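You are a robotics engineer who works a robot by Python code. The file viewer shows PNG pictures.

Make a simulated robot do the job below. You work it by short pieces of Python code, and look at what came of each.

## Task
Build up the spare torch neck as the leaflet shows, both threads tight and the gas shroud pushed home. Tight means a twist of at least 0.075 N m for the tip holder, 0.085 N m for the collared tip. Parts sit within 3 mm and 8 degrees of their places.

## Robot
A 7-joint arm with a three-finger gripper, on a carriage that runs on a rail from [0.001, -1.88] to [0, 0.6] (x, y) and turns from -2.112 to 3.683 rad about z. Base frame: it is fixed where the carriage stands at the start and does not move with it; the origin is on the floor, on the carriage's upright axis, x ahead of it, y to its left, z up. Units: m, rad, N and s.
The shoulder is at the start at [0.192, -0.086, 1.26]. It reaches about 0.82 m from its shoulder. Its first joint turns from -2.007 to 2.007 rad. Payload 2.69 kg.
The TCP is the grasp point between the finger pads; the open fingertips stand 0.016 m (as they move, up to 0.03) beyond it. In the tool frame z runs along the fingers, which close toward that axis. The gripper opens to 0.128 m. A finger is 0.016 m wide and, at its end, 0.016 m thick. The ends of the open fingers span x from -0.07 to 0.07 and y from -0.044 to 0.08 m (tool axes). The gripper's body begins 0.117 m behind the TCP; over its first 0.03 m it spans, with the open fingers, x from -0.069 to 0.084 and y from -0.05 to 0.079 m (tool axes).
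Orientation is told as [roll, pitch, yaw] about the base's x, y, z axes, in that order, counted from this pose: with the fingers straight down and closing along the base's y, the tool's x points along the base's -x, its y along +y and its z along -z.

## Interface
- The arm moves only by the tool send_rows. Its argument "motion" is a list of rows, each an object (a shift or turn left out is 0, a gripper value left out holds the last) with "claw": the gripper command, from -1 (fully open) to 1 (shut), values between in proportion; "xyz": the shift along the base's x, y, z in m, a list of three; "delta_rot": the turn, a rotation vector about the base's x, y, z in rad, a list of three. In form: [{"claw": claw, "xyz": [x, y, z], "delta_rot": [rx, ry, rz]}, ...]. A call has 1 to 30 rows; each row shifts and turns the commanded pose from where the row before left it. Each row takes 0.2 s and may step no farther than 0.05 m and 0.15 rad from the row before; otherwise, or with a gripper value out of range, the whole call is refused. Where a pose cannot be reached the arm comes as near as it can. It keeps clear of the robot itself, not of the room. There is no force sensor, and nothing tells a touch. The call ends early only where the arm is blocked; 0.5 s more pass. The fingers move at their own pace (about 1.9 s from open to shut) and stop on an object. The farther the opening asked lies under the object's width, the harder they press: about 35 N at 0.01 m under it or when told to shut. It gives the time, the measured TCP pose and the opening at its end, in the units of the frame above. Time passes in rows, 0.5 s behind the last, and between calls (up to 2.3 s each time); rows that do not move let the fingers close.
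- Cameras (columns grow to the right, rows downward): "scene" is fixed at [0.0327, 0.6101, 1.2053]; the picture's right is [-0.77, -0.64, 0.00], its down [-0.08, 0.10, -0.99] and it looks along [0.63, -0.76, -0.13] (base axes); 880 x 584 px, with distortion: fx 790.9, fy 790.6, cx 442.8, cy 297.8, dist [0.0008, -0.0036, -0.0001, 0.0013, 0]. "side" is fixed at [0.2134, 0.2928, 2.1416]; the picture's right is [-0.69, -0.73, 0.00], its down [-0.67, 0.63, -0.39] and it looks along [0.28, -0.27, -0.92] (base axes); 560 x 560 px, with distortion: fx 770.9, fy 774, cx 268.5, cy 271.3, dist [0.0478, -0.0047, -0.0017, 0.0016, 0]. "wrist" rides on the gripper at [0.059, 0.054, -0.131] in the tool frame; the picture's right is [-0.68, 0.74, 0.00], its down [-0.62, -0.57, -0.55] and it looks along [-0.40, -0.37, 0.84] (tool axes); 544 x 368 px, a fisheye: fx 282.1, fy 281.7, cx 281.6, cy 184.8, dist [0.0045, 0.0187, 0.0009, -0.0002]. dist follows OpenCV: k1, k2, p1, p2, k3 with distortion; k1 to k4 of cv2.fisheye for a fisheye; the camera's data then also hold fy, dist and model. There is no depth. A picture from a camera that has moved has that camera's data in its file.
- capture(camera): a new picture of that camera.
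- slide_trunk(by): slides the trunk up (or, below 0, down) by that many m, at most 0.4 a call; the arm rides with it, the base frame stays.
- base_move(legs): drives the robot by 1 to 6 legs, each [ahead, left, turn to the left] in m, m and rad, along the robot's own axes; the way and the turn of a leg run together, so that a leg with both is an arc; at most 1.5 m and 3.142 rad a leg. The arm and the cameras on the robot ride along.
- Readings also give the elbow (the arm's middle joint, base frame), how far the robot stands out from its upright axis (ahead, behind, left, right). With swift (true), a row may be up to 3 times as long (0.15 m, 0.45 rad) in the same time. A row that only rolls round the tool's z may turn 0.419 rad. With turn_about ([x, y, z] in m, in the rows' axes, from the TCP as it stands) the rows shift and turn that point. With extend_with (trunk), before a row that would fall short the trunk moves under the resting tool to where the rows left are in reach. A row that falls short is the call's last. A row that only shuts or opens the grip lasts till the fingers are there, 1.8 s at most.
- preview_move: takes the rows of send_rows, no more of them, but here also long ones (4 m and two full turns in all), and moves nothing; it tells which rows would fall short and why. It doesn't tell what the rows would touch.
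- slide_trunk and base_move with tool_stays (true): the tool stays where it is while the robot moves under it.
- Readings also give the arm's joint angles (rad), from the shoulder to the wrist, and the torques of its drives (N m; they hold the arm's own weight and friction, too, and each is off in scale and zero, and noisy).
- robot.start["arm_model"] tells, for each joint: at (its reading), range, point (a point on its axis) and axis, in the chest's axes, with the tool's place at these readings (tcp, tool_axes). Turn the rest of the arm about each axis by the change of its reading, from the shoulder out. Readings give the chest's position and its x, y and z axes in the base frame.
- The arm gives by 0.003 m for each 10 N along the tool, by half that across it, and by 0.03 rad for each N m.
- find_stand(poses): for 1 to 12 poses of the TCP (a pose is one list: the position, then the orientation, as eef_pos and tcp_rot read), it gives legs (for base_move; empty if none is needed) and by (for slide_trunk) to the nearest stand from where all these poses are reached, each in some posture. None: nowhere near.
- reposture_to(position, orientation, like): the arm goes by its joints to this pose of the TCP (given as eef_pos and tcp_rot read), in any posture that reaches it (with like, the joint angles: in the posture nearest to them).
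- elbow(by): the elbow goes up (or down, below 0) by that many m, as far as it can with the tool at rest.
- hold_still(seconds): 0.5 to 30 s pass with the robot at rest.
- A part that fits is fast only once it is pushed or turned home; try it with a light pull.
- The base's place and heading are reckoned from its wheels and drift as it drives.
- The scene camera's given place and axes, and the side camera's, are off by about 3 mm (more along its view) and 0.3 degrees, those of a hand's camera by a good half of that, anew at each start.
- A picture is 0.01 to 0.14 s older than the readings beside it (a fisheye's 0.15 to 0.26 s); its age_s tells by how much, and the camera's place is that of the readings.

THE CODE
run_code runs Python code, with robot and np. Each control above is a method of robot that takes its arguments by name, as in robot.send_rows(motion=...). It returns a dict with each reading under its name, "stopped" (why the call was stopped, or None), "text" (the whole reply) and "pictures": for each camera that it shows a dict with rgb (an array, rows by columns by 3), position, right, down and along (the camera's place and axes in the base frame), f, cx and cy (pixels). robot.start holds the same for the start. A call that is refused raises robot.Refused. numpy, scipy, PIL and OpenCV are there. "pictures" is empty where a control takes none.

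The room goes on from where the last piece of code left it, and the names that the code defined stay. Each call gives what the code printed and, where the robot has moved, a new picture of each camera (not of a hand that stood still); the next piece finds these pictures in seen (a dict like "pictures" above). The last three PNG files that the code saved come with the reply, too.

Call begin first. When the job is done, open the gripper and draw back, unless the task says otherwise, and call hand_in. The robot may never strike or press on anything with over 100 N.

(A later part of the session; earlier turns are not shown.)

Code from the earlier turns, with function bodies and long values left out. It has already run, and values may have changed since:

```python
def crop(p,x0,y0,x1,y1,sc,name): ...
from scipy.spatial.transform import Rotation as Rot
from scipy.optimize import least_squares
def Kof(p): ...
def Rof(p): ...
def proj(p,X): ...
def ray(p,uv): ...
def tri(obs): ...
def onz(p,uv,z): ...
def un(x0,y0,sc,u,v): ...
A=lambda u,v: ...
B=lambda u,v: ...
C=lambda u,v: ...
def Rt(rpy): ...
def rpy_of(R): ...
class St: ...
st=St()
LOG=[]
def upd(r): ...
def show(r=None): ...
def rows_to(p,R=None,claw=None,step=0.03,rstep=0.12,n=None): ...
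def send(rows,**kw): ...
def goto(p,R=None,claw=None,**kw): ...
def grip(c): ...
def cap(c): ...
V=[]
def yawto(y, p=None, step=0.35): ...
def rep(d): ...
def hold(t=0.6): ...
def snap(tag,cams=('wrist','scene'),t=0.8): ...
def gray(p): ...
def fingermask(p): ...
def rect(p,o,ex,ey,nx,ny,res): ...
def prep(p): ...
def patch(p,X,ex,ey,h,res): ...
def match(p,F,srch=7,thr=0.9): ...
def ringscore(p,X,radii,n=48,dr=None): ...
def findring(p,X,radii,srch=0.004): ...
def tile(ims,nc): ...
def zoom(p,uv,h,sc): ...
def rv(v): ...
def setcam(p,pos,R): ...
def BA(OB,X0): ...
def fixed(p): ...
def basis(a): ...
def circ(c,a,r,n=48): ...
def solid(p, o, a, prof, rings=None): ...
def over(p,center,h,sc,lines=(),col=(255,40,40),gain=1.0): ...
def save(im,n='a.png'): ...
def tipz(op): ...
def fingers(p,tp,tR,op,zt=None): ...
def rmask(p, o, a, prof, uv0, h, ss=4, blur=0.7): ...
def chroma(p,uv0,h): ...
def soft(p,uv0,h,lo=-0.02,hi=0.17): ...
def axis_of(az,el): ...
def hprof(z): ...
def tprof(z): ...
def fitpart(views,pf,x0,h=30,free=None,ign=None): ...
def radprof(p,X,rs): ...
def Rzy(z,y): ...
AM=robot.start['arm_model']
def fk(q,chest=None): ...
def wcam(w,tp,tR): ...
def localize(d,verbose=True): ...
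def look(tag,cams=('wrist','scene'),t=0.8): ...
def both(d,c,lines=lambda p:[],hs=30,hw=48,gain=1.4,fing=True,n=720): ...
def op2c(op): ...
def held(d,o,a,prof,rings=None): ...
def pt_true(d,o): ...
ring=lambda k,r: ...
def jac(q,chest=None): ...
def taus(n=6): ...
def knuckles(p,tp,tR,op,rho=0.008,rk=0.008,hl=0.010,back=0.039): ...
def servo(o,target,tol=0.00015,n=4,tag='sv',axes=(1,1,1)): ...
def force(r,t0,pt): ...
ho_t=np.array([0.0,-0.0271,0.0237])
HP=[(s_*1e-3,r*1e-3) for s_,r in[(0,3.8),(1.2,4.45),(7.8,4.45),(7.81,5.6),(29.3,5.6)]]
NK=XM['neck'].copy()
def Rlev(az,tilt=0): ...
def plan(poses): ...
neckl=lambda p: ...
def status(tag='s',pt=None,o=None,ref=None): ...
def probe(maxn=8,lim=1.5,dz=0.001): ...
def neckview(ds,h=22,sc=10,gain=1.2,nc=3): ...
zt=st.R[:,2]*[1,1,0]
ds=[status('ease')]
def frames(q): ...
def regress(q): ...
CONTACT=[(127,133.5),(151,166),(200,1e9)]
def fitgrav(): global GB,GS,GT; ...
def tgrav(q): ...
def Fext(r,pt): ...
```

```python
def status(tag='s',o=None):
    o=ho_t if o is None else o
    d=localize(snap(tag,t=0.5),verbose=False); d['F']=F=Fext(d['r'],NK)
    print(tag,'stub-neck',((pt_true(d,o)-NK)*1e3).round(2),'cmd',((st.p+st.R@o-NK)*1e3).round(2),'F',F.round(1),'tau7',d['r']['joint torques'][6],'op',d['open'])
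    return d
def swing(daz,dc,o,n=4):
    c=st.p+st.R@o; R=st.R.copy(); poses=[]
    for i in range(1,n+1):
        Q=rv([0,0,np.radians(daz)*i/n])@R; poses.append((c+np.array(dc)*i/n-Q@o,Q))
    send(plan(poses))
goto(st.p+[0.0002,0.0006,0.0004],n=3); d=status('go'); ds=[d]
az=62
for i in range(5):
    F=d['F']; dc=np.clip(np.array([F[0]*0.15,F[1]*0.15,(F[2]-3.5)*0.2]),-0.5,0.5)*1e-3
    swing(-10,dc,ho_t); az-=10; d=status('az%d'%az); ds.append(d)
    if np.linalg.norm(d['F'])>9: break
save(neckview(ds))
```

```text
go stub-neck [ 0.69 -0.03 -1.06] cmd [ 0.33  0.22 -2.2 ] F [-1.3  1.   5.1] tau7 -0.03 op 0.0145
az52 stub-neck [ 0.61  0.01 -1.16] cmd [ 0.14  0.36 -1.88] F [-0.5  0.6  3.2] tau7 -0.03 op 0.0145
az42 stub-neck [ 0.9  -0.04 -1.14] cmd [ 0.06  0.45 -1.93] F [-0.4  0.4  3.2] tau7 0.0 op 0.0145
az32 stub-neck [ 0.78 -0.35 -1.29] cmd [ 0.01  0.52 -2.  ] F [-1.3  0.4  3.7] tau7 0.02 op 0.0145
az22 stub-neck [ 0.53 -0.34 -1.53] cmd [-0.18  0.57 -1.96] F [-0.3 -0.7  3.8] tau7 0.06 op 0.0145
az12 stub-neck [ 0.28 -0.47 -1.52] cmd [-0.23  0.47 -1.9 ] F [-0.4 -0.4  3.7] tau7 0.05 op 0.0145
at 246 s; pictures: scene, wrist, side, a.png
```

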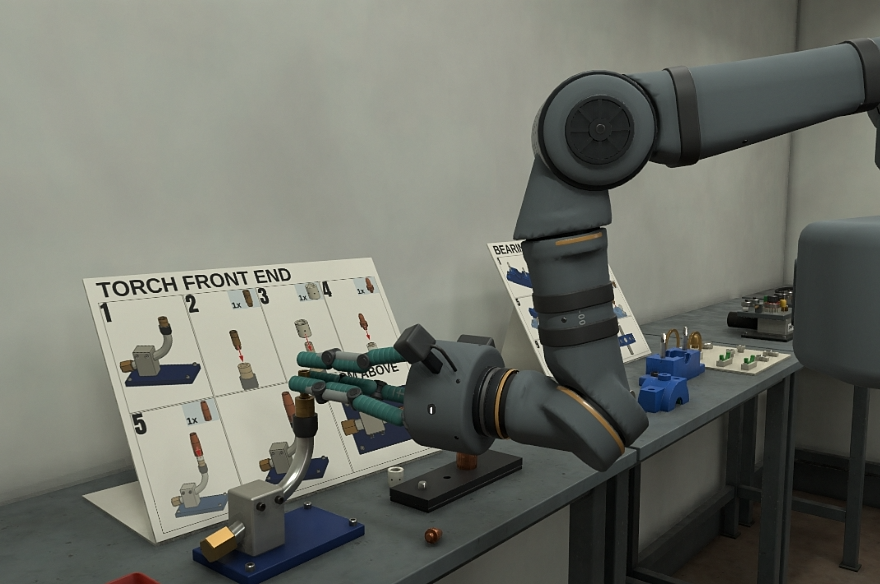

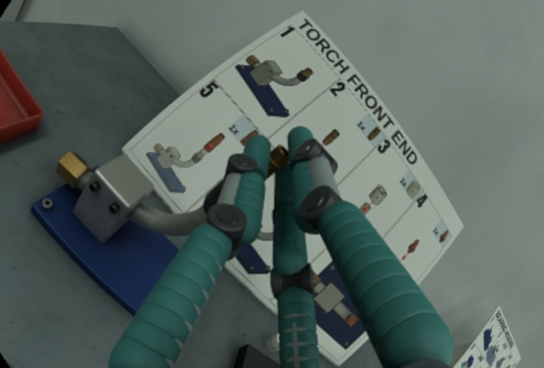

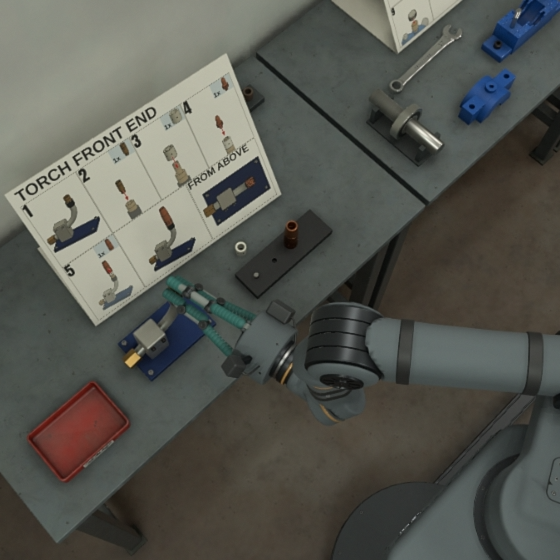

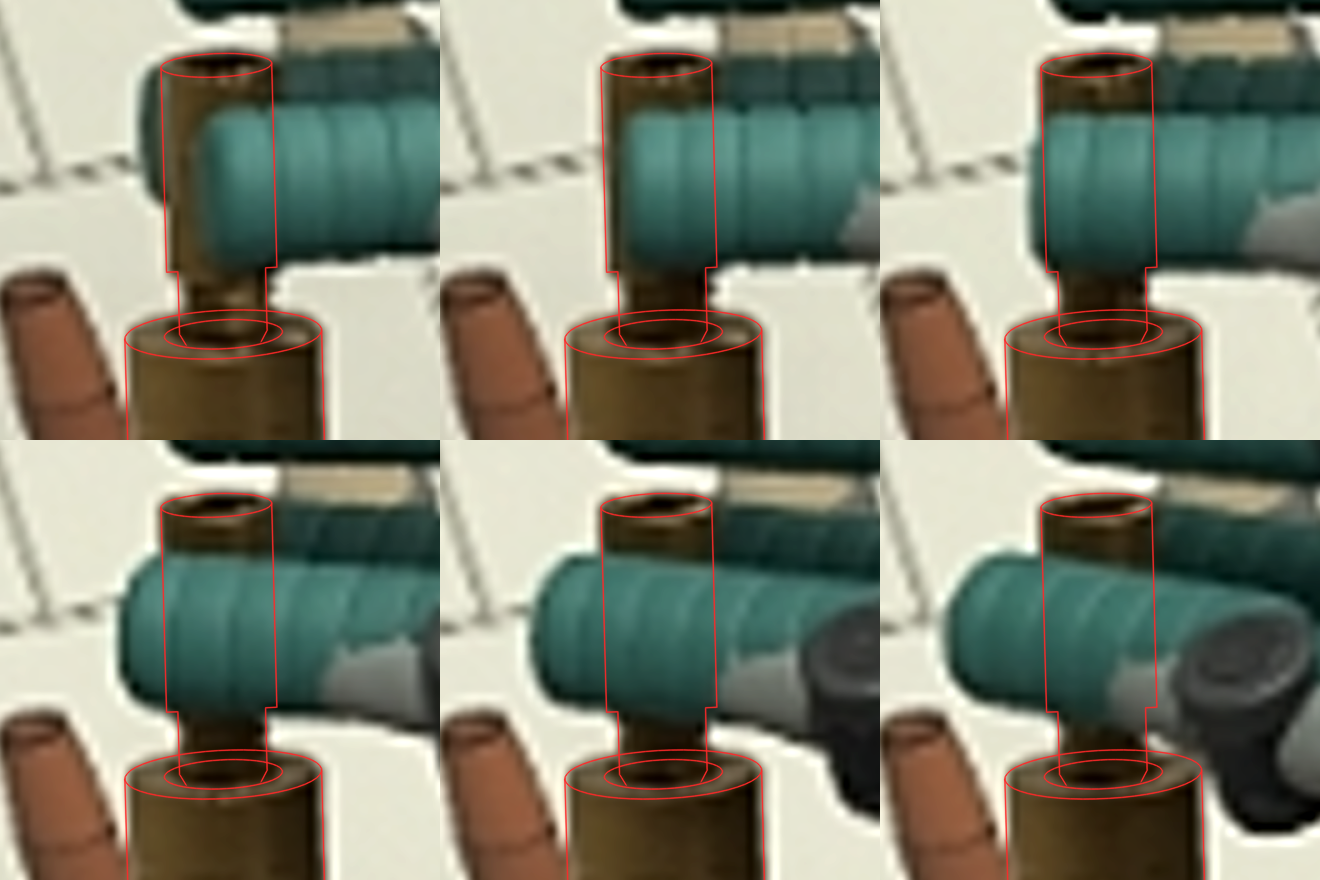

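```python
ds=[]
for i in range(7):
    F=d['F']; dc=np.clip(np.array([F[0]*0.15,F[1]*0.15,(F[2]-3.0)*0.2]),-0.5,0.5)*1e-3
    swing(-10,dc,ho_t); az-=10; d=status('az%d'%az); ds.append(d)
    if np.linalg.norm(d['F'])>9: break
for i in range(3):
    goto(st.p+[0,0,0.0007],n=2); d=status('pull')
    if d['F'][2]<-2: break
print(st.r['joint angles'])
```

```text
az2 stub-neck [ 0.17 -0.43 -1.49] cmd [-0.29  0.41 -1.77] F [-0.5 -1.   4.4] tau7 0.02 op 0.0145
az-8 stub-neck [-0.06 -0.35 -1.47] cmd [-0.36  0.26 -1.48] F [ 0.5 -1.2  1.4] tau7 0.02 op 0.0145
az-18 stub-neck [-0.04 -0.14 -1.4 ] cmd [-0.28  0.08 -1.81] F [-0.6 -0.5  1.6] tau7 0.05 op 0.0145
az-28 stub-neck [-0.01 -0.15 -1.63] cmd [-0.37  0.01 -2.09] F [-0.2 -0.3  3.8] tau7 0.02 op 0.0145
az-38 stub-neck [ 0.05 -0.06 -1.88] cmd [-0.4  -0.03 -1.93] F [0.9 0.4 4.9] tau7 0.03 op 0.0145
az-48 stub-neck [ 0.13  0.09 -1.67] cmd [-0.27  0.03 -1.55] F [0.9 0.4 1.1] tau7 -0.01 op 0.0145
az-58 stub-neck [ 0.09  0.09 -1.88] cmd [-0.13  0.09 -1.92] F [ 0.6 -0.1  4. ] tau7 0.0 op 0.0145
pull stub-neck [ 0.01  0.09 -1.96] cmd [-0.13  0.09 -1.22] F [-0.3 -0.   1. ] tau7 -0.01 op 0.0145
pull stub-neck [ 0.    0.1  -1.96] cmd [-0.13  0.09 -0.52] F [-0.4 -0.2  0.5] tau7 0.01 op 0.0145
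pull stub-neck [-0.05  0.13 -1.8 ] cmd [-0.13  0.09  0.18] F [-1.8 -0.2 -3.4] tau7 0.01 op 0.0145
[-0.002, -0.915, 1.862, 0.602, 2.665, -2.265, 1.744]
at 260 s; pictures: scene, wrist, side
```

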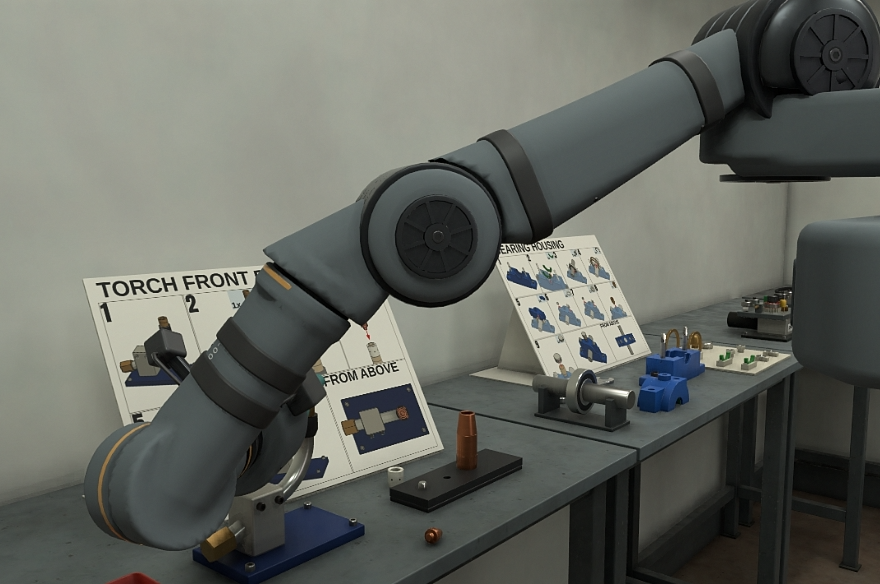

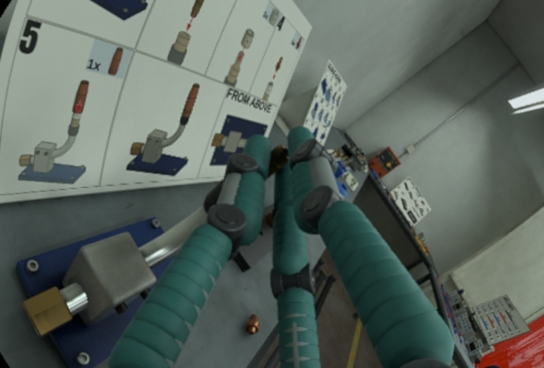

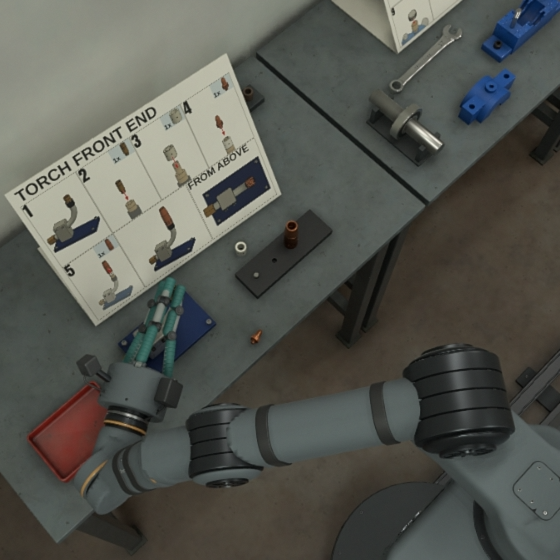

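```python
goto(st.p+[0,0,-0.0011],n=3); d=status('rel')
grip(op2c(0.019)); d=status('open1'); grip(op2c(0.026)); d1=look('open2')
goto(st.p-st.R[:,2]*0.02,step=0.004); d2=look('back')
goto(st.p-st.R[:,2]*0.015+[0,0,0.05],step=0.01)
o=np.array([0,0,0.06]); swing(29,[0,0,0],o,n=8); swing(29,[0,0,0],o,n=8); show()
d=look('clear')
ideal=lambda dep:(lambda p:solid(p,NK-[0,0,dep],[0,0,1],HP,[4])+neckl(p))
save(np.hstack([over(d2['W'],NK+[0,0,.015],40,6,ideal(.002)(d2['W']),gain=1.5),over(d['S'],NK+[0,0,.012],24,10,ideal(.002)(d['S']),gain=1.2),over(d['S'],NK+[0,0,.012],24,10,gain=1.2)]))
```

```text
rel stub-neck [-0.1   0.11 -1.94] cmd [-0.13  0.09 -0.92] F [-1.7 -0.3 -1. ] tau7 0.02 op 0.0145
open1 stub-neck [-0.05  0.12 -1.87] cmd [-0.13  0.09 -0.92] F [-0.6 -0.   0.2] tau7 -0.01 op 0.0193
open2 n 54 med 0.10 true [ 632.06  111.18 1024.32] true-cmd [ 0.   -0.09 -1.01] true-read [ 0.16  0.58 -0.68] rot-cmd [ 2.8 -3.1 -0.7] open 0.0263
back n 54 med 0.09 true [ 620.9   128.02 1024.13] true-cmd [-0.55 -0.2  -0.92] true-read [-0.2   1.52  0.13] rot-cmd [ 2.5 -2.8 -0.6] open 0.0263
t 271.8 pos [0.5842, 0.0891, 1.0734] rot [1.584, 0.007, -1.57] open 0.0263 
 q [1.136, -2.047, 1.426, 1.852, 1.604, -2.051, 2.375] tau [-0.13, -0.17, -13.95, -1.08, 0.09, -1.48, 0.03] cmd [0.5853 0.0901 1.0748] [ 1.5848  0.     -1.5708]
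clear n 39 med 0.10 true [ 584.82   89.14 1073.98] true-cmd [-0.49 -0.92 -0.86] true-read [ 0.32 -0.46  0.78] rot-cmd [ 7.1 -0.7  0.6] open 0.0263
at 273 s; pictures: scene, wrist, side, a.png
```

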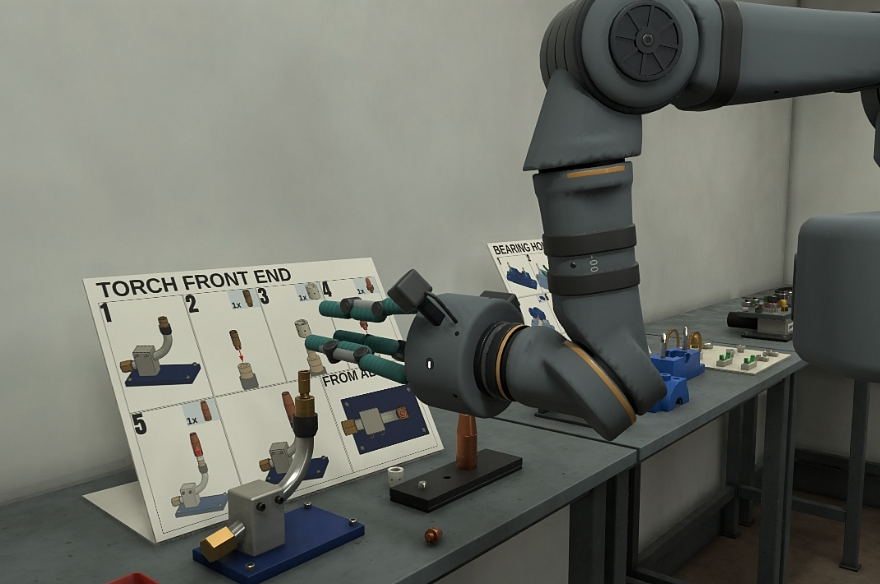

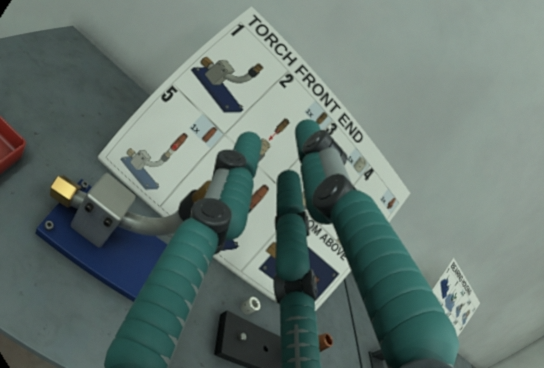

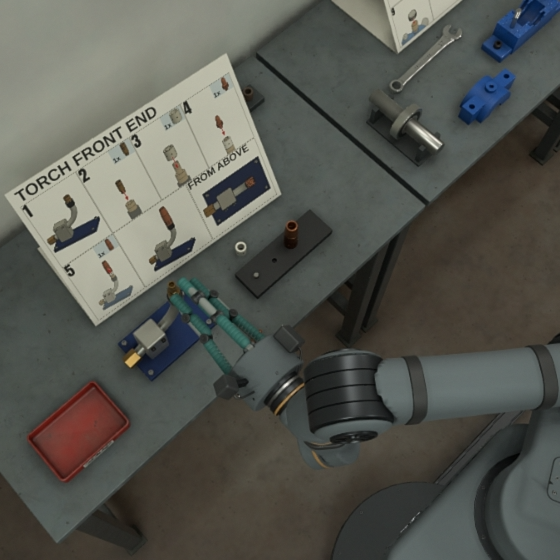

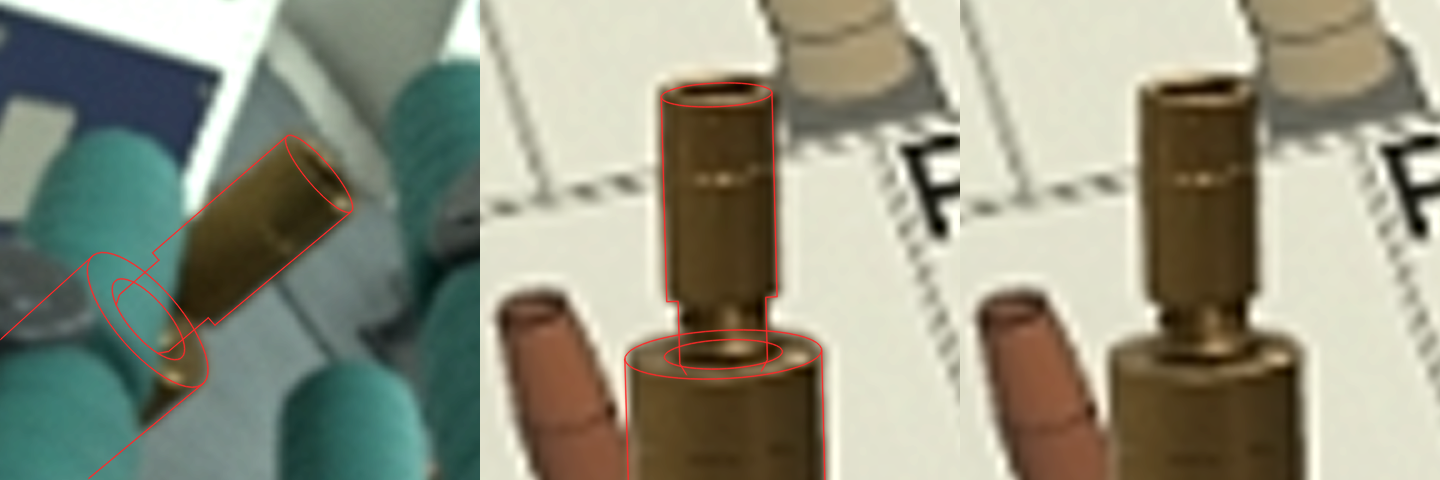

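```python
CONTACT=[(127,133.5),(151,166),(200,264)]
goto([0.585,0.08,1.10],step=0.012)
goto(st.p,Rt([0,0,-np.pi/2]),rstep=0.087); st.yaw=-np.pi/2; show()
goto([NK[0],NK[1],1.10],step=0.015); yawto(2.8); show()
goto([NK[0]+0.0005,NK[1],NK[2]+0.065],step=0.008); d=look('above'); show(); fitgrav()
save(both(d,NK+[0,0,0.025],ideal(.0015),hs=36,hw=48))
```

```text
t 278.2 pos [0.5834, 0.0806, 1.0982] rot [0.303, -0.001, -1.578] open 0.0263 
 q [0.161, -0.513, 0.431, 2.161, 2.847, -0.332, -0.777] tau [0.74, 0.37, -10.94, -2.96, -0.18, 0.57, -0.02] cmd [0.585 0.08  1.1  ] [-0.      0.     -1.5708]
Traceback (most recent call last):
  File "code44", line 5, in <module>
    goto([NK[0],NK[1],1.10],step=0.015); yawto(2.8); show()
                                         ~~~~~^^^^^
  File "code6", line 12, in yawto
    if abs(dy)>1e-6: send([{'delta_rot':[0,0,dy/n]} for i in range(n)])
                     ~~~~^^^^^^^^^^^^^^^^^^^^^^^^^^^^^^^^^^^^^^^^^^^^^^
  File "code3", line 30, in send
    r=upd(robot.send_rows(motion=ch,**kw))
          ~~~~~~~~~~~~~~~^^^^^^^^^^^^^^^^
Refused: row 1 steps farther than a row can; nothing moved
at 279 s; pictures: scene, wrist, side
```

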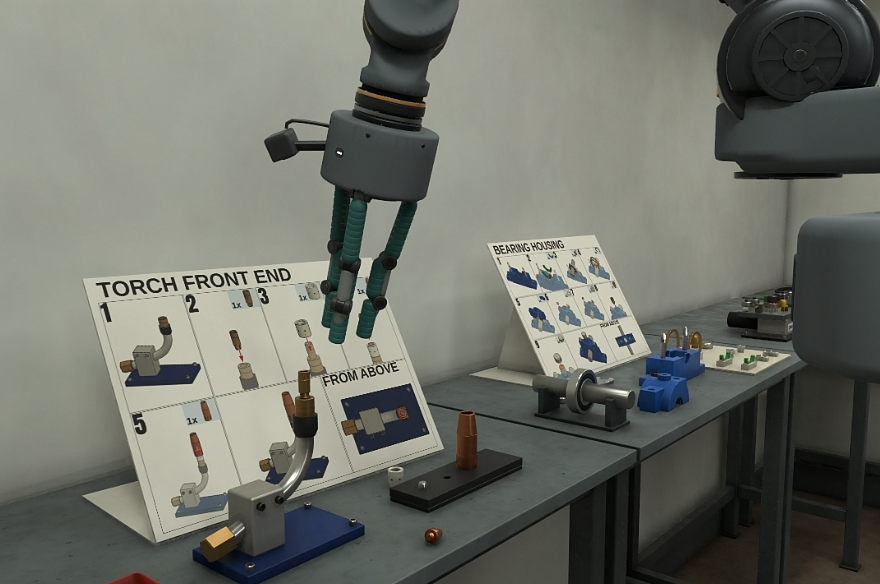

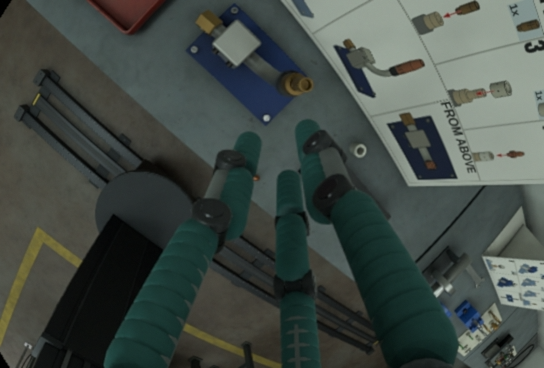

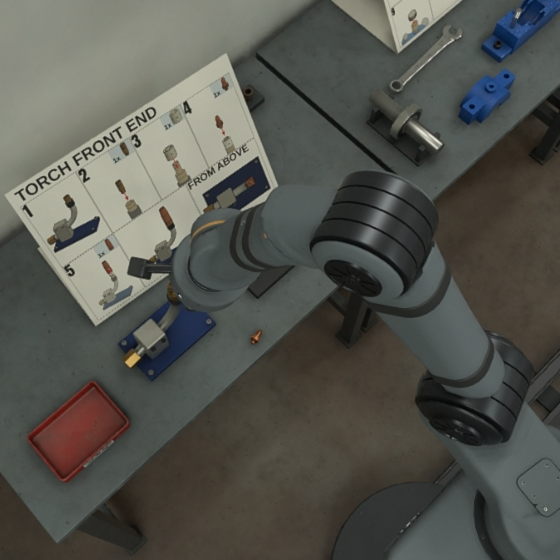

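```python
r=hold(0.5); print(r['text'])
def resync(r=None):
    r=r or st.r; st.p=np.array(r['eef_pos']); st.R=Rt(r['tcp_rot'])
def send(rows,**kw):
    for i in range(0,len(rows),30):
        ch=rows[i:i+30]
        r=upd(robot.send_rows(motion=ch,**kw))
        for w in ch:
            st.p=st.p+np.array(w.get('xyz',[0,0,0])); st.R=Rot.from_rotvec(w.get('delta_rot',[0,0,0])).as_matrix()@st.R
            if 'claw' in w: st.claw=w['claw']
        ep=np.linalg.norm(np.array(r['eef_pos'])-st.p); er=Rot.from_matrix(Rt(r['tcp_rot'])@st.R.T).magnitude()
        if r.get('stopped') or ep>0.012 or er>0.06 or 'short' in r['text']:
            resync(r); raise RuntimeError('stopped/short %g %g '%(ep,er)+str(r['text']))
    return r
resync()
goto([0.56,0.05,1.19],step=0.015); show()
r=upd(robot.reposture_to(position=[0.56,0.05,1.19],orientation=[0,0,0],like=[0.0,-0.1,0.3,1.9,-0.25,1.1,-0.2])); print(r['text'])
st.p=np.array([0.56,0.05,1.19]); st.R=Rt([0,0,0]); st.yaw=0
```

```text
time_s: 279.4
eef_pos: [0.5878, 0.0813, 1.0971]
tcp_rot: [0.303, 0.001, -1.578]
opening: 0.0263
joint angles: [0.159, -0.511, 0.442, 2.142, 2.859, -0.339, -0.787]
joint torques: [0.12, 0.3, -11.22, -3.19, -0.21, 0.56, 0.0]
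elbow: [0.3602, 0.0285, 1.5476]
trunk travel left (down, up): [-0.917, 0.073]
robot x, y, heading: [0.003, -0.0006, 0.003]
stands out: [0.624, 0.218, 0.81, 2.09]
chest position: [-0.0, -0.0004, 1.3006]
chest axes: [[1.0, 0.0, 0.0], [0.0, 1.0, 0.0], [0.0, 0.0, 1.0]]
Traceback (most recent call last):
  File "code45", line 17, in <module>
    goto([0.56,0.05,1.19],step=0.015); show()
    ~~~~^^^^^^^^^^^^^^^^^^^^^^^^^^^^^
  File "code3", line 37, in goto
    def goto(p,R=None,claw=None,**kw): return send(rows_to(p,R,claw,**kw))
                                              ~~~~^^^^^^^^^^^^^^^^^^^^^^^^
  File "code45", line 14, in send
    resync(r); raise RuntimeError('stopped/short %g %g '%(ep,er)+str(r['text']))
               ^^^^^^^^^^^^^^^^^^^^^^^^^^^^^^^^^^^^^^^^^^^^^^^^^^^^^^^^^^^^^^^^^
RuntimeError: stopped/short 0.0956764 0.002 time_s: 280.0
eef_pos: [0.5863, 0.079, 1.1027]
tcp_rot: [0.305, 0.001, -1.578]
opening: 0.0263
joint angles: [0.162, -0.515, 0.424, 2.145, 2.88, -0.354, -0.799]
joint torques: [0.49, 0.36, -10.42, -3.0, -0.28, 0.59, 0.04]
elbow: [0.3549, 0.0249, 1.5463]
out of reach, approached as far as the arm can: row 1 (row 1: joint 5 at its end (1 is at the shoulder); short by 0.009 m and 0.0 rad)
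joints allow a turn about the tool's z of: [3.84, -2.269]
trunk travel left (down, up): [-0.917, 0.073]
robot x, y, heading: [0.003, -0.0006, 0.003]
stands out: [0.622, 0.219, 0.81, 2.09]
chest position: [-0.0, -0.0004, 1.3006]
chest axes: [[1.0, 0.0, 0.0], [0.0, 1.0, 0.0], [0.0, 0.0, 1.0]]
at 280 s; pictures: scene, wrist, side
```

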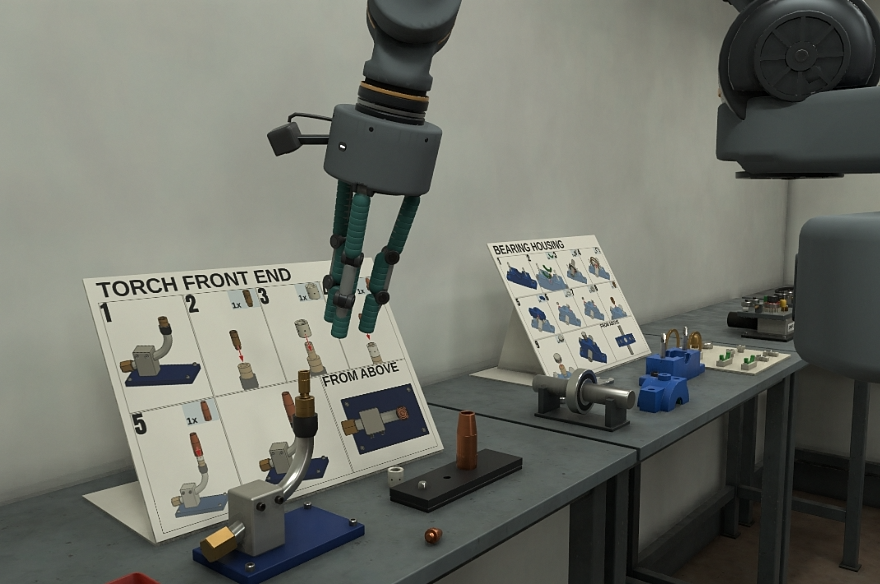

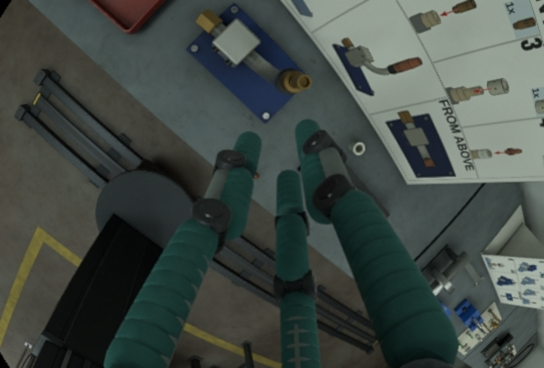

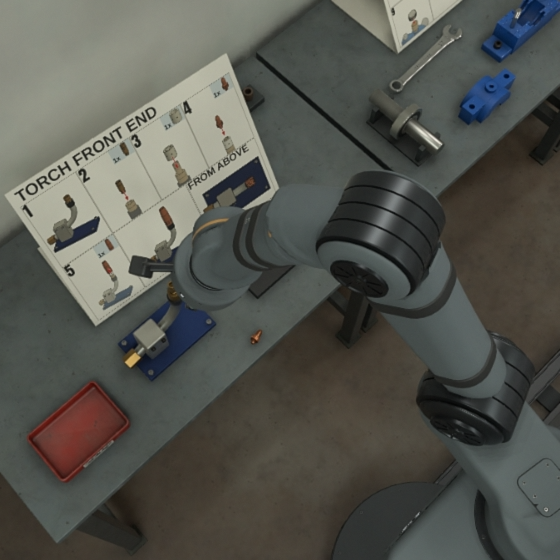

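```python
r=upd(robot.slide_trunk(by=0.07)); resync(); show()
def ik(p,R,q0):
    q0=np.array(q0,float)
    def res(q):
        a,b,_=fk(q); return np.r_[(a-p)*100,Rot.from_matrix(b@R.T).as_rotvec()*30,(q-q0)*0.05]
    return least_squares(res,q0).x
q1=ik(np.array([0.55,0.05,1.20]),Rt([0,0,0]),[0.0,-0.1,0.3,1.9,-0.25,1.1,-0.2]); print(q1)
q0=np.array(st.r['joint angles'])
for t in np.linspace(0,1,9):
    a,b,_=fk(q0+(q1-q0)*t); print((a+b[:,2]*0.03).round(3),end=' ')
```

```text
t 281.4 pos [0.5847, 0.0807, 1.1731] rot [0.303, 0.001, -1.578] open 0.0263 
 q [0.145, -0.492, 0.421, 2.152, 2.88, -0.349, -0.806] tau [0.26, -0.02, -10.77, -3.5, -0.01, 0.43, -0.09] cmd [0.5847 0.0807 1.1731] [ 0.303  0.001 -1.578]
[-0.0342 -0.0996  0.4043  1.945  -0.2439  0.9238 -0.1101]
[0.594 0.08  1.143] [0.652 0.091 1.169] [0.689 0.119 1.195] [0.699 0.155 1.212] [0.685 0.183 1.216] [0.652 0.192 1.207] [0.613 0.173 1.19 ] [0.576 0.125 1.174] [0.55 0.05 1.17]
at 281 s; pictures: scene, wrist, side
```

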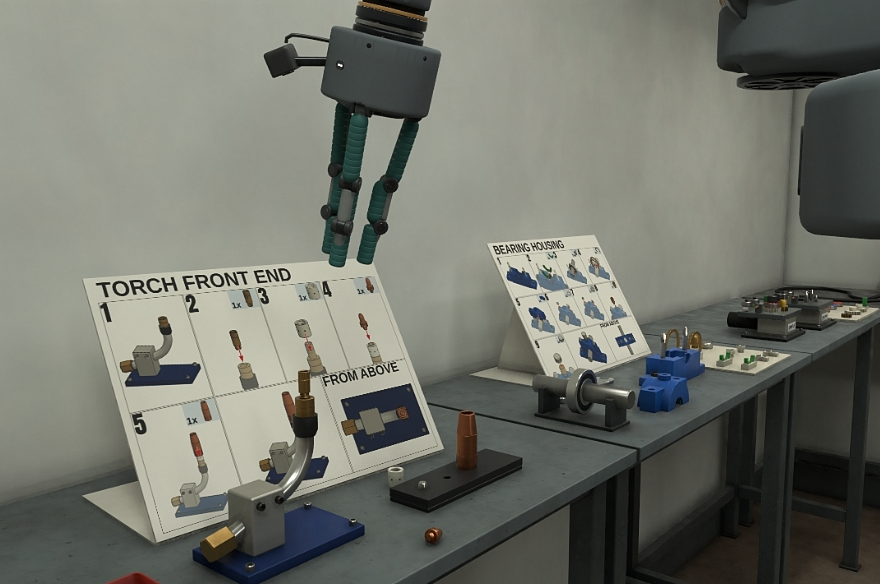

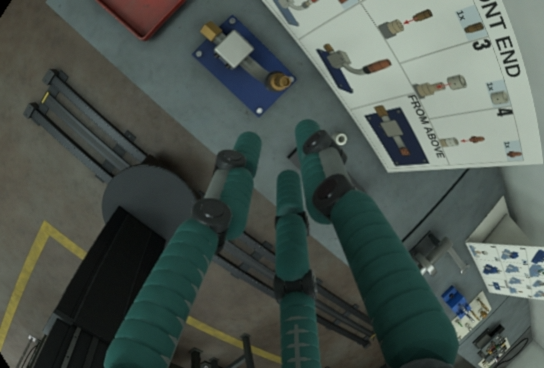

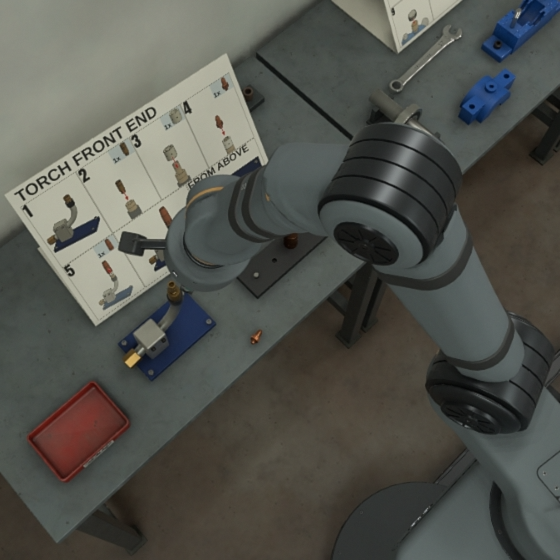

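```python
r=upd(robot.reposture_to(position=[0.55,0.05,1.20],orientation=[0,0,0],like=q1.tolist())); resync(); show()
r=upd(robot.slide_trunk(by=-0.09)); hold(0.8); resync(); show()
goto([NK[0],NK[1],1.11],Rt([0,0,0]),step=0.015); st.yaw=0; d=look('up'); show()
```

```text
t 285.6 pos [0.5501, 0.0497, 1.2003] rot [0.001, 0.003, 0.0] open 0.0263 
 q [-0.021, -0.117, 0.41, 1.943, -0.243, 0.923, -0.106] tau [0.08, 0.63, -10.68, -3.62, -0.1, 0.1, 0.02] cmd [0.5501 0.0497 1.2003] [ 0.001  0.003 -0.   ]
t 288.0 pos [0.5492, 0.0507, 1.1112] rot [0.001, 0.002, 0.0] open 0.0263 
 q [-0.031, -0.103, 0.408, 1.941, -0.244, 0.927, -0.11] tau [0.11, 0.36, -10.93, -3.32, 0.03, 0.1, -0.01] cmd [0.5492 0.0507 1.1112] [ 0.001  0.002 -0.   ]
up n 47 med 0.07 true [ 646.31   89.19 1108.04] true-cmd [ 1.37 -1.56 -1.96] true-read [-0.09  1.49 -0.26] rot-cmd [-0.2  2.   0.6] open 0.0263
t 290.6 pos [0.6464, 0.0877, 1.1083] rot [0.001, 0.002, 0.0] open 0.0263 
 q [-0.082, -0.093, 0.723, 1.361, -0.346, 1.246, -0.169] tau [0.42, 0.32, -14.27, -3.78, 0.02, 0.06, -0.02] cmd [0.6449 0.0908 1.11  ] [-0.  0. -0.]
at 291 s; pictures: scene, wrist, side
```

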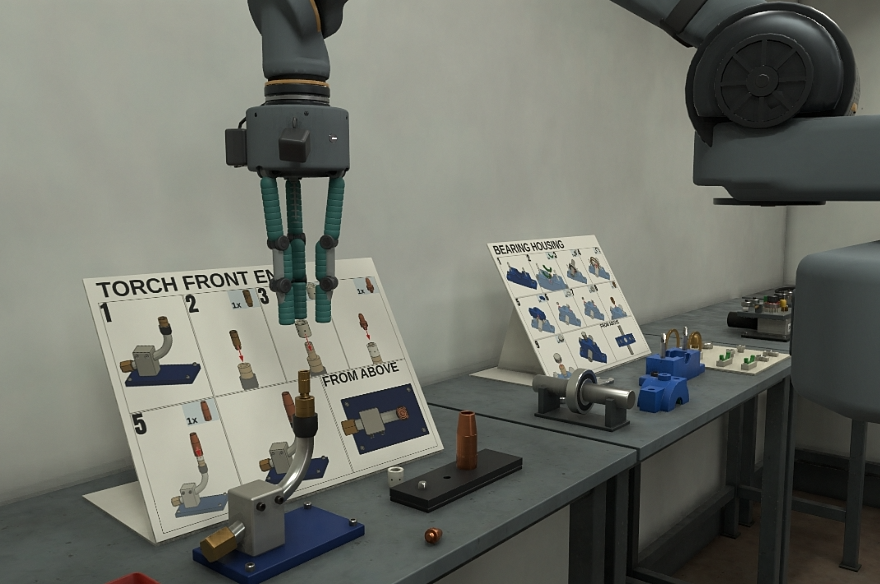

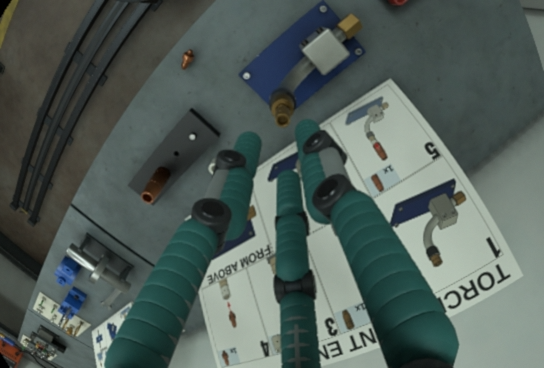

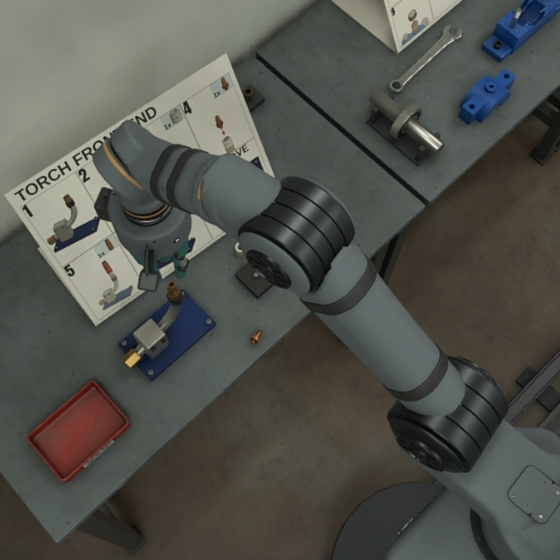

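```python
st.p=d['tp']+[0.0004,0,0.0005]; st.R=rv([0,0.003,0])@st.R
goto([NK[0]+0.0004,NK[1],1.075],Rt([0,0,0]),step=0.01); d=look('a0')
yawto(2.75); d=look('a1'); show()
goto([st.p[0],st.p[1],NK[2]+0.012+0.028],step=0.005); d=look('a2'); show(); fitgrav(); print(Fext(d['r'],NK))
save(both(d,NK+[0,0,0.02],ideal(.0015),hs=36,hw=48))
```

```text
a0 n 40 med 0.06 true [ 645.26   91.74 1074.61] true-cmd [-0.08  0.98 -0.39] true-read [0.06 0.14 0.61] rot-cmd [-2.  -8.6 -1.1] open 0.0263
a1 n 27 med 0.06 true [ 645.04   91.62 1075.42] true-cmd [-0.3   0.86  0.42] true-read [-0.16 -0.98  1.02] rot-cmd [ 2.2  1.6 -0.8] open 0.0263
t 295.4 pos [0.6452, 0.0926, 1.0744] rot [-0.001, -0.002, 2.75] open 0.0263 
 q [0.166, -0.433, 0.806, 1.342, -0.316, 1.166, -2.801] tau [0.25, 0.32, -15.0, -4.06, -0.04, 0.1, 0.02] cmd [0.6453 0.0908 1.075 ] [0.   0.   2.75]
a2 n 24 med 0.06 true [ 644.56   91.29 1040.7 ] true-cmd [-0.78  0.54  1.22] true-read [-0.54 -0.41  0.5 ] rot-cmd [ 2.4  2.1 -1.2] open 0.0263
t 298.1 pos [0.6451, 0.0917, 1.0402] rot [-0.001, -0.002, 2.75] open 0.0263 
 q [0.178, -0.447, 0.869, 1.374, -0.281, 1.052, -2.763] tau [0.12, 0.41, -15.25, -3.7, -0.01, 0.06, -0.01] cmd [0.6453 0.0908 1.0395] [0.   0.   2.75]
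145 resid sd [0.2012 0.2452 0.1827 0.134  0.0831 0.0632 0.0297] [1.     1.     0.9686 0.697  1.2101 1.003  1.    ] [ 0.2495  0.3048  1.0637  0.4957  0.0154  0.068  -0.0045]
[-0.0837 -0.0729 -0.0982]
at 298 s; pictures: scene, wrist, side, a.png
```

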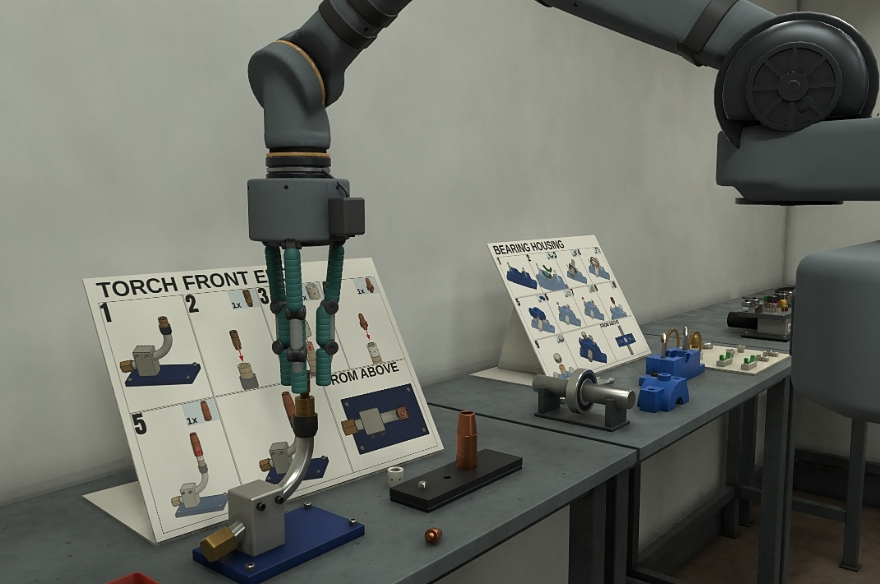

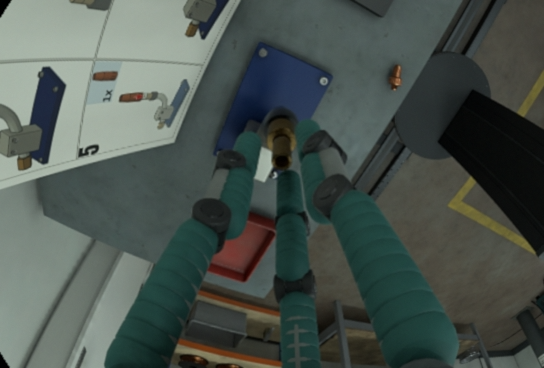

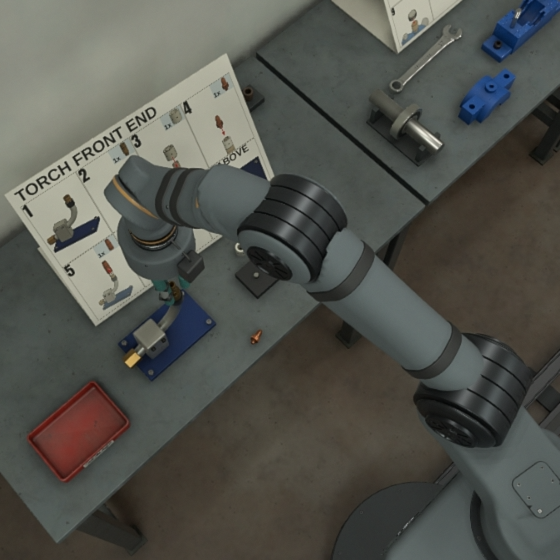

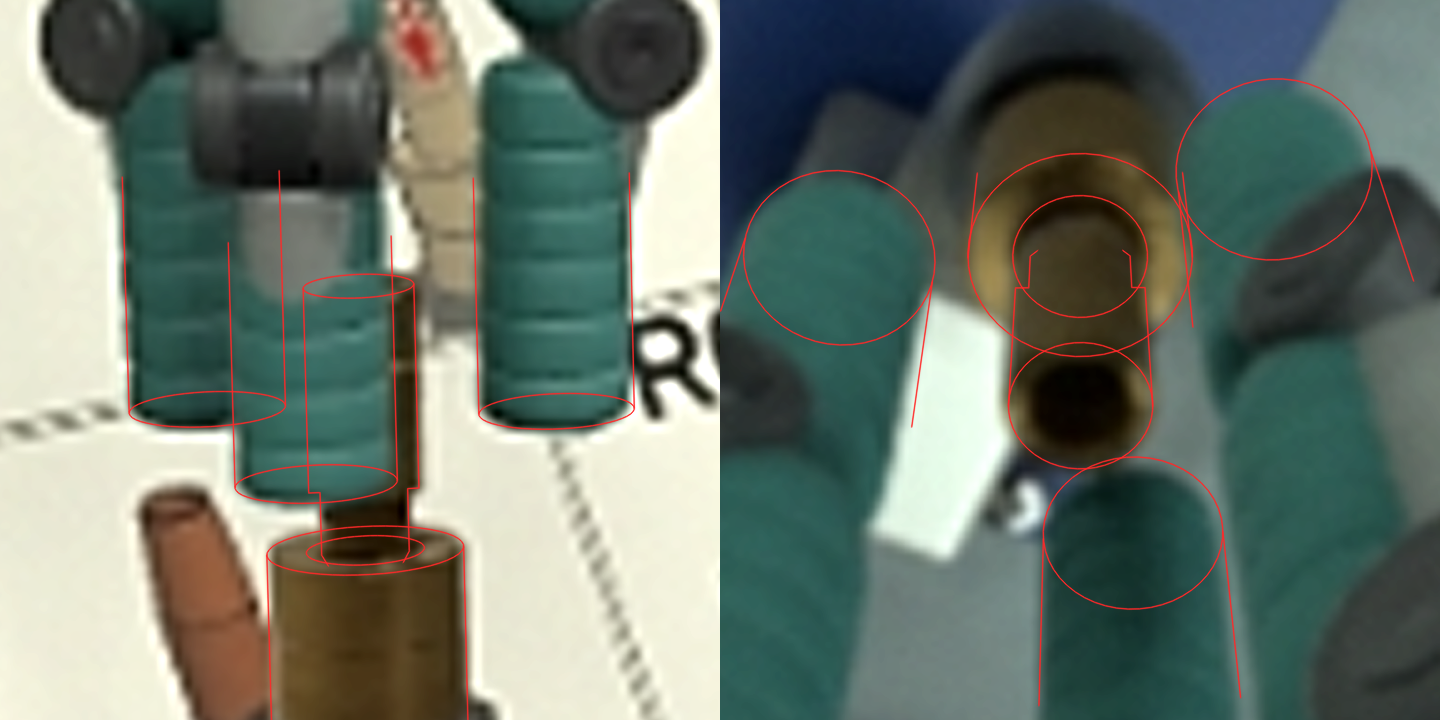

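```python
CONTACT=[(127,133.5),(151,166),(200,264),(298.5,1e9)]
goto(st.p+[0.0003,-0.0006,0],n=2); grip(op2c(0.016)); grip(op2c(0.007))
def feel(n=2,pt=None):
    rs=[hold(0.5) for i in range(n)]; r=dict(rs[-1]); r['joint torques']=np.mean([x['joint torques'] for x in rs],0)
    pt=st.p+st.R[:,2]*0.02 if pt is None else pt
    return Fext(r,pt),r['joint torques'][6]-tgrav(r['joint angles'])[6],r
def turn(dy,dc=(0,0,0),rstep=0.13):
    n=int(np.ceil(abs(dy)/rstep)); send([{'xyz':(np.array(dc)/n).tolist(),'delta_rot':[0,0,dy/n]} for i in range(n)]); st.yaw+=dy
def screw(nsteps,dy=-0.5,pitch=0.002,tlim=0.06,fz=1.0):
    F,t7,r=feel()
    print('start F',F.round(1),'t7 %.3f'%t7,'op',r['opening'],r['eef_pos'])
    for i in range(nsteps):
        if r['joint angles'][6]>2.95+dy: print('joint 7 near its end'); break
        dc=np.clip(np.array([F[0]*0.12,F[1]*0.12,(F[2]-fz)*0.12]),-0.4,0.4)*1e-3+[0,0,dy/2/np.pi*pitch]
        turn(dy,dc); t_move=st.r['joint torques'][6]; F,t7,r=feel()
        print('yaw %.2f'%st.yaw,'q7',r['joint angles'][6],'cmd',((st.p-NK)*1e3).round(2),'read',((np.array(r['eef_pos'])-NK)*1e3).round(1),'F',F.round(1),'t7 %.3f (%.2f)'%(t7,t_move),'op',r['opening'])
        if abs(t7)>tlim or np.linalg.norm(F)>15: break
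d0=look('g0'); screw(11); d=look('g1')
save(np.vstack([both(e,NK+[0,0,0.02],ideal(.0015),hs=30,hw=40,fing=False,n=600) for e in(d0,d)]))
```

```text
g0 n 24 med 0.08 true [ 645.1    90.42 1040.08] true-cmd [-0.54  0.27  0.6 ] true-read [ 0.2  -0.48  0.68] rot-cmd [ 1.3  2.6 -1.6] open 0.0122
start F [-0.4 -0.5  0. ] t7 -0.006 op 0.0122 [0.6449, 0.0909, 1.0394]
yaw 2.25 q7 -2.281 cmd [ 0.65 -0.66 39.72] read [-0.   0.1 39.8] F [-0.  -0.2 -0.2] t7 -0.046 (0.00) op 0.0122
yaw 1.75 q7 -1.784 cmd [ 0.65 -0.68 39.41] read [-0.1  0.1 39.7] F [-0.   0.1  0.3] t7 -0.026 (0.01) op 0.0122
yaw 1.25 q7 -1.292 cmd [ 0.65 -0.67 39.17] read [ 0.1 -0.8 40.2] F [ 0.3 -0.   2.3] t7 -0.006 (0.00) op 0.0122
yaw 0.75 q7 -0.805 cmd [ 0.69 -0.67 39.17] read [ 0.1 -0.8 40.1] F [-0.   0.1  0.1] t7 -0.056 (0.01) op 0.0122
yaw 0.25 q7 -0.316 cmd [ 0.69 -0.66 38.89] read [-0.  -0.7 40. ] F [ 0.4 -0.3  2.2] t7 0.009 (0.03) op 0.0122
yaw -0.25 q7 0.157 cmd [ 0.74 -0.7  38.87] read [-0.  -0.7 39.9] F [0.4 0.2 0.2] t7 -0.056 (0.03) op 0.0122
yaw -0.75 q7 0.648 cmd [ 0.78 -0.67 38.62] read [-0.  -0.7 39.8] F [0.5 0.1 2.4] t7 -0.001 (0.04) op 0.0122
yaw -1.25 q7 1.124 cmd [ 0.84 -0.66 38.63] read [ 1.3  1.4 39.4] F [0.4 0.3 2.5] t7 -0.016 (0.00) op 0.0122
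yaw -1.75 q7 1.597 cmd [ 0.89 -0.62 38.65] read [ 1.3  1.5 39.3] F [0.4 0.4 2.7] t7 -0.001 (-0.07) op 0.0122
yaw -2.25 q7 2.063 cmd [ 0.94 -0.58 38.7 ] read [ 1.4  1.4 39.1] F [0.5 0.1 2.4] t7 -0.026 (-0.06) op 0.0122
yaw -2.75 q7 2.538 cmd [ 1.   -0.57 38.7 ] read [ 1.4  1.4 39. ] F [ 0.2  0.1 -0. ] t7 -0.031 (0.04) op 0.0122
g1 n 12 med 0.12 true [ 645.54   90.8  1037.95] true-cmd [-0.4   0.62 -0.24] true-read [-0.76 -1.4  -0.55] rot-cmd [-2.3  3.6  0.8] open 0.0122
at 327 s; pictures: scene, wrist, side, a.png
```

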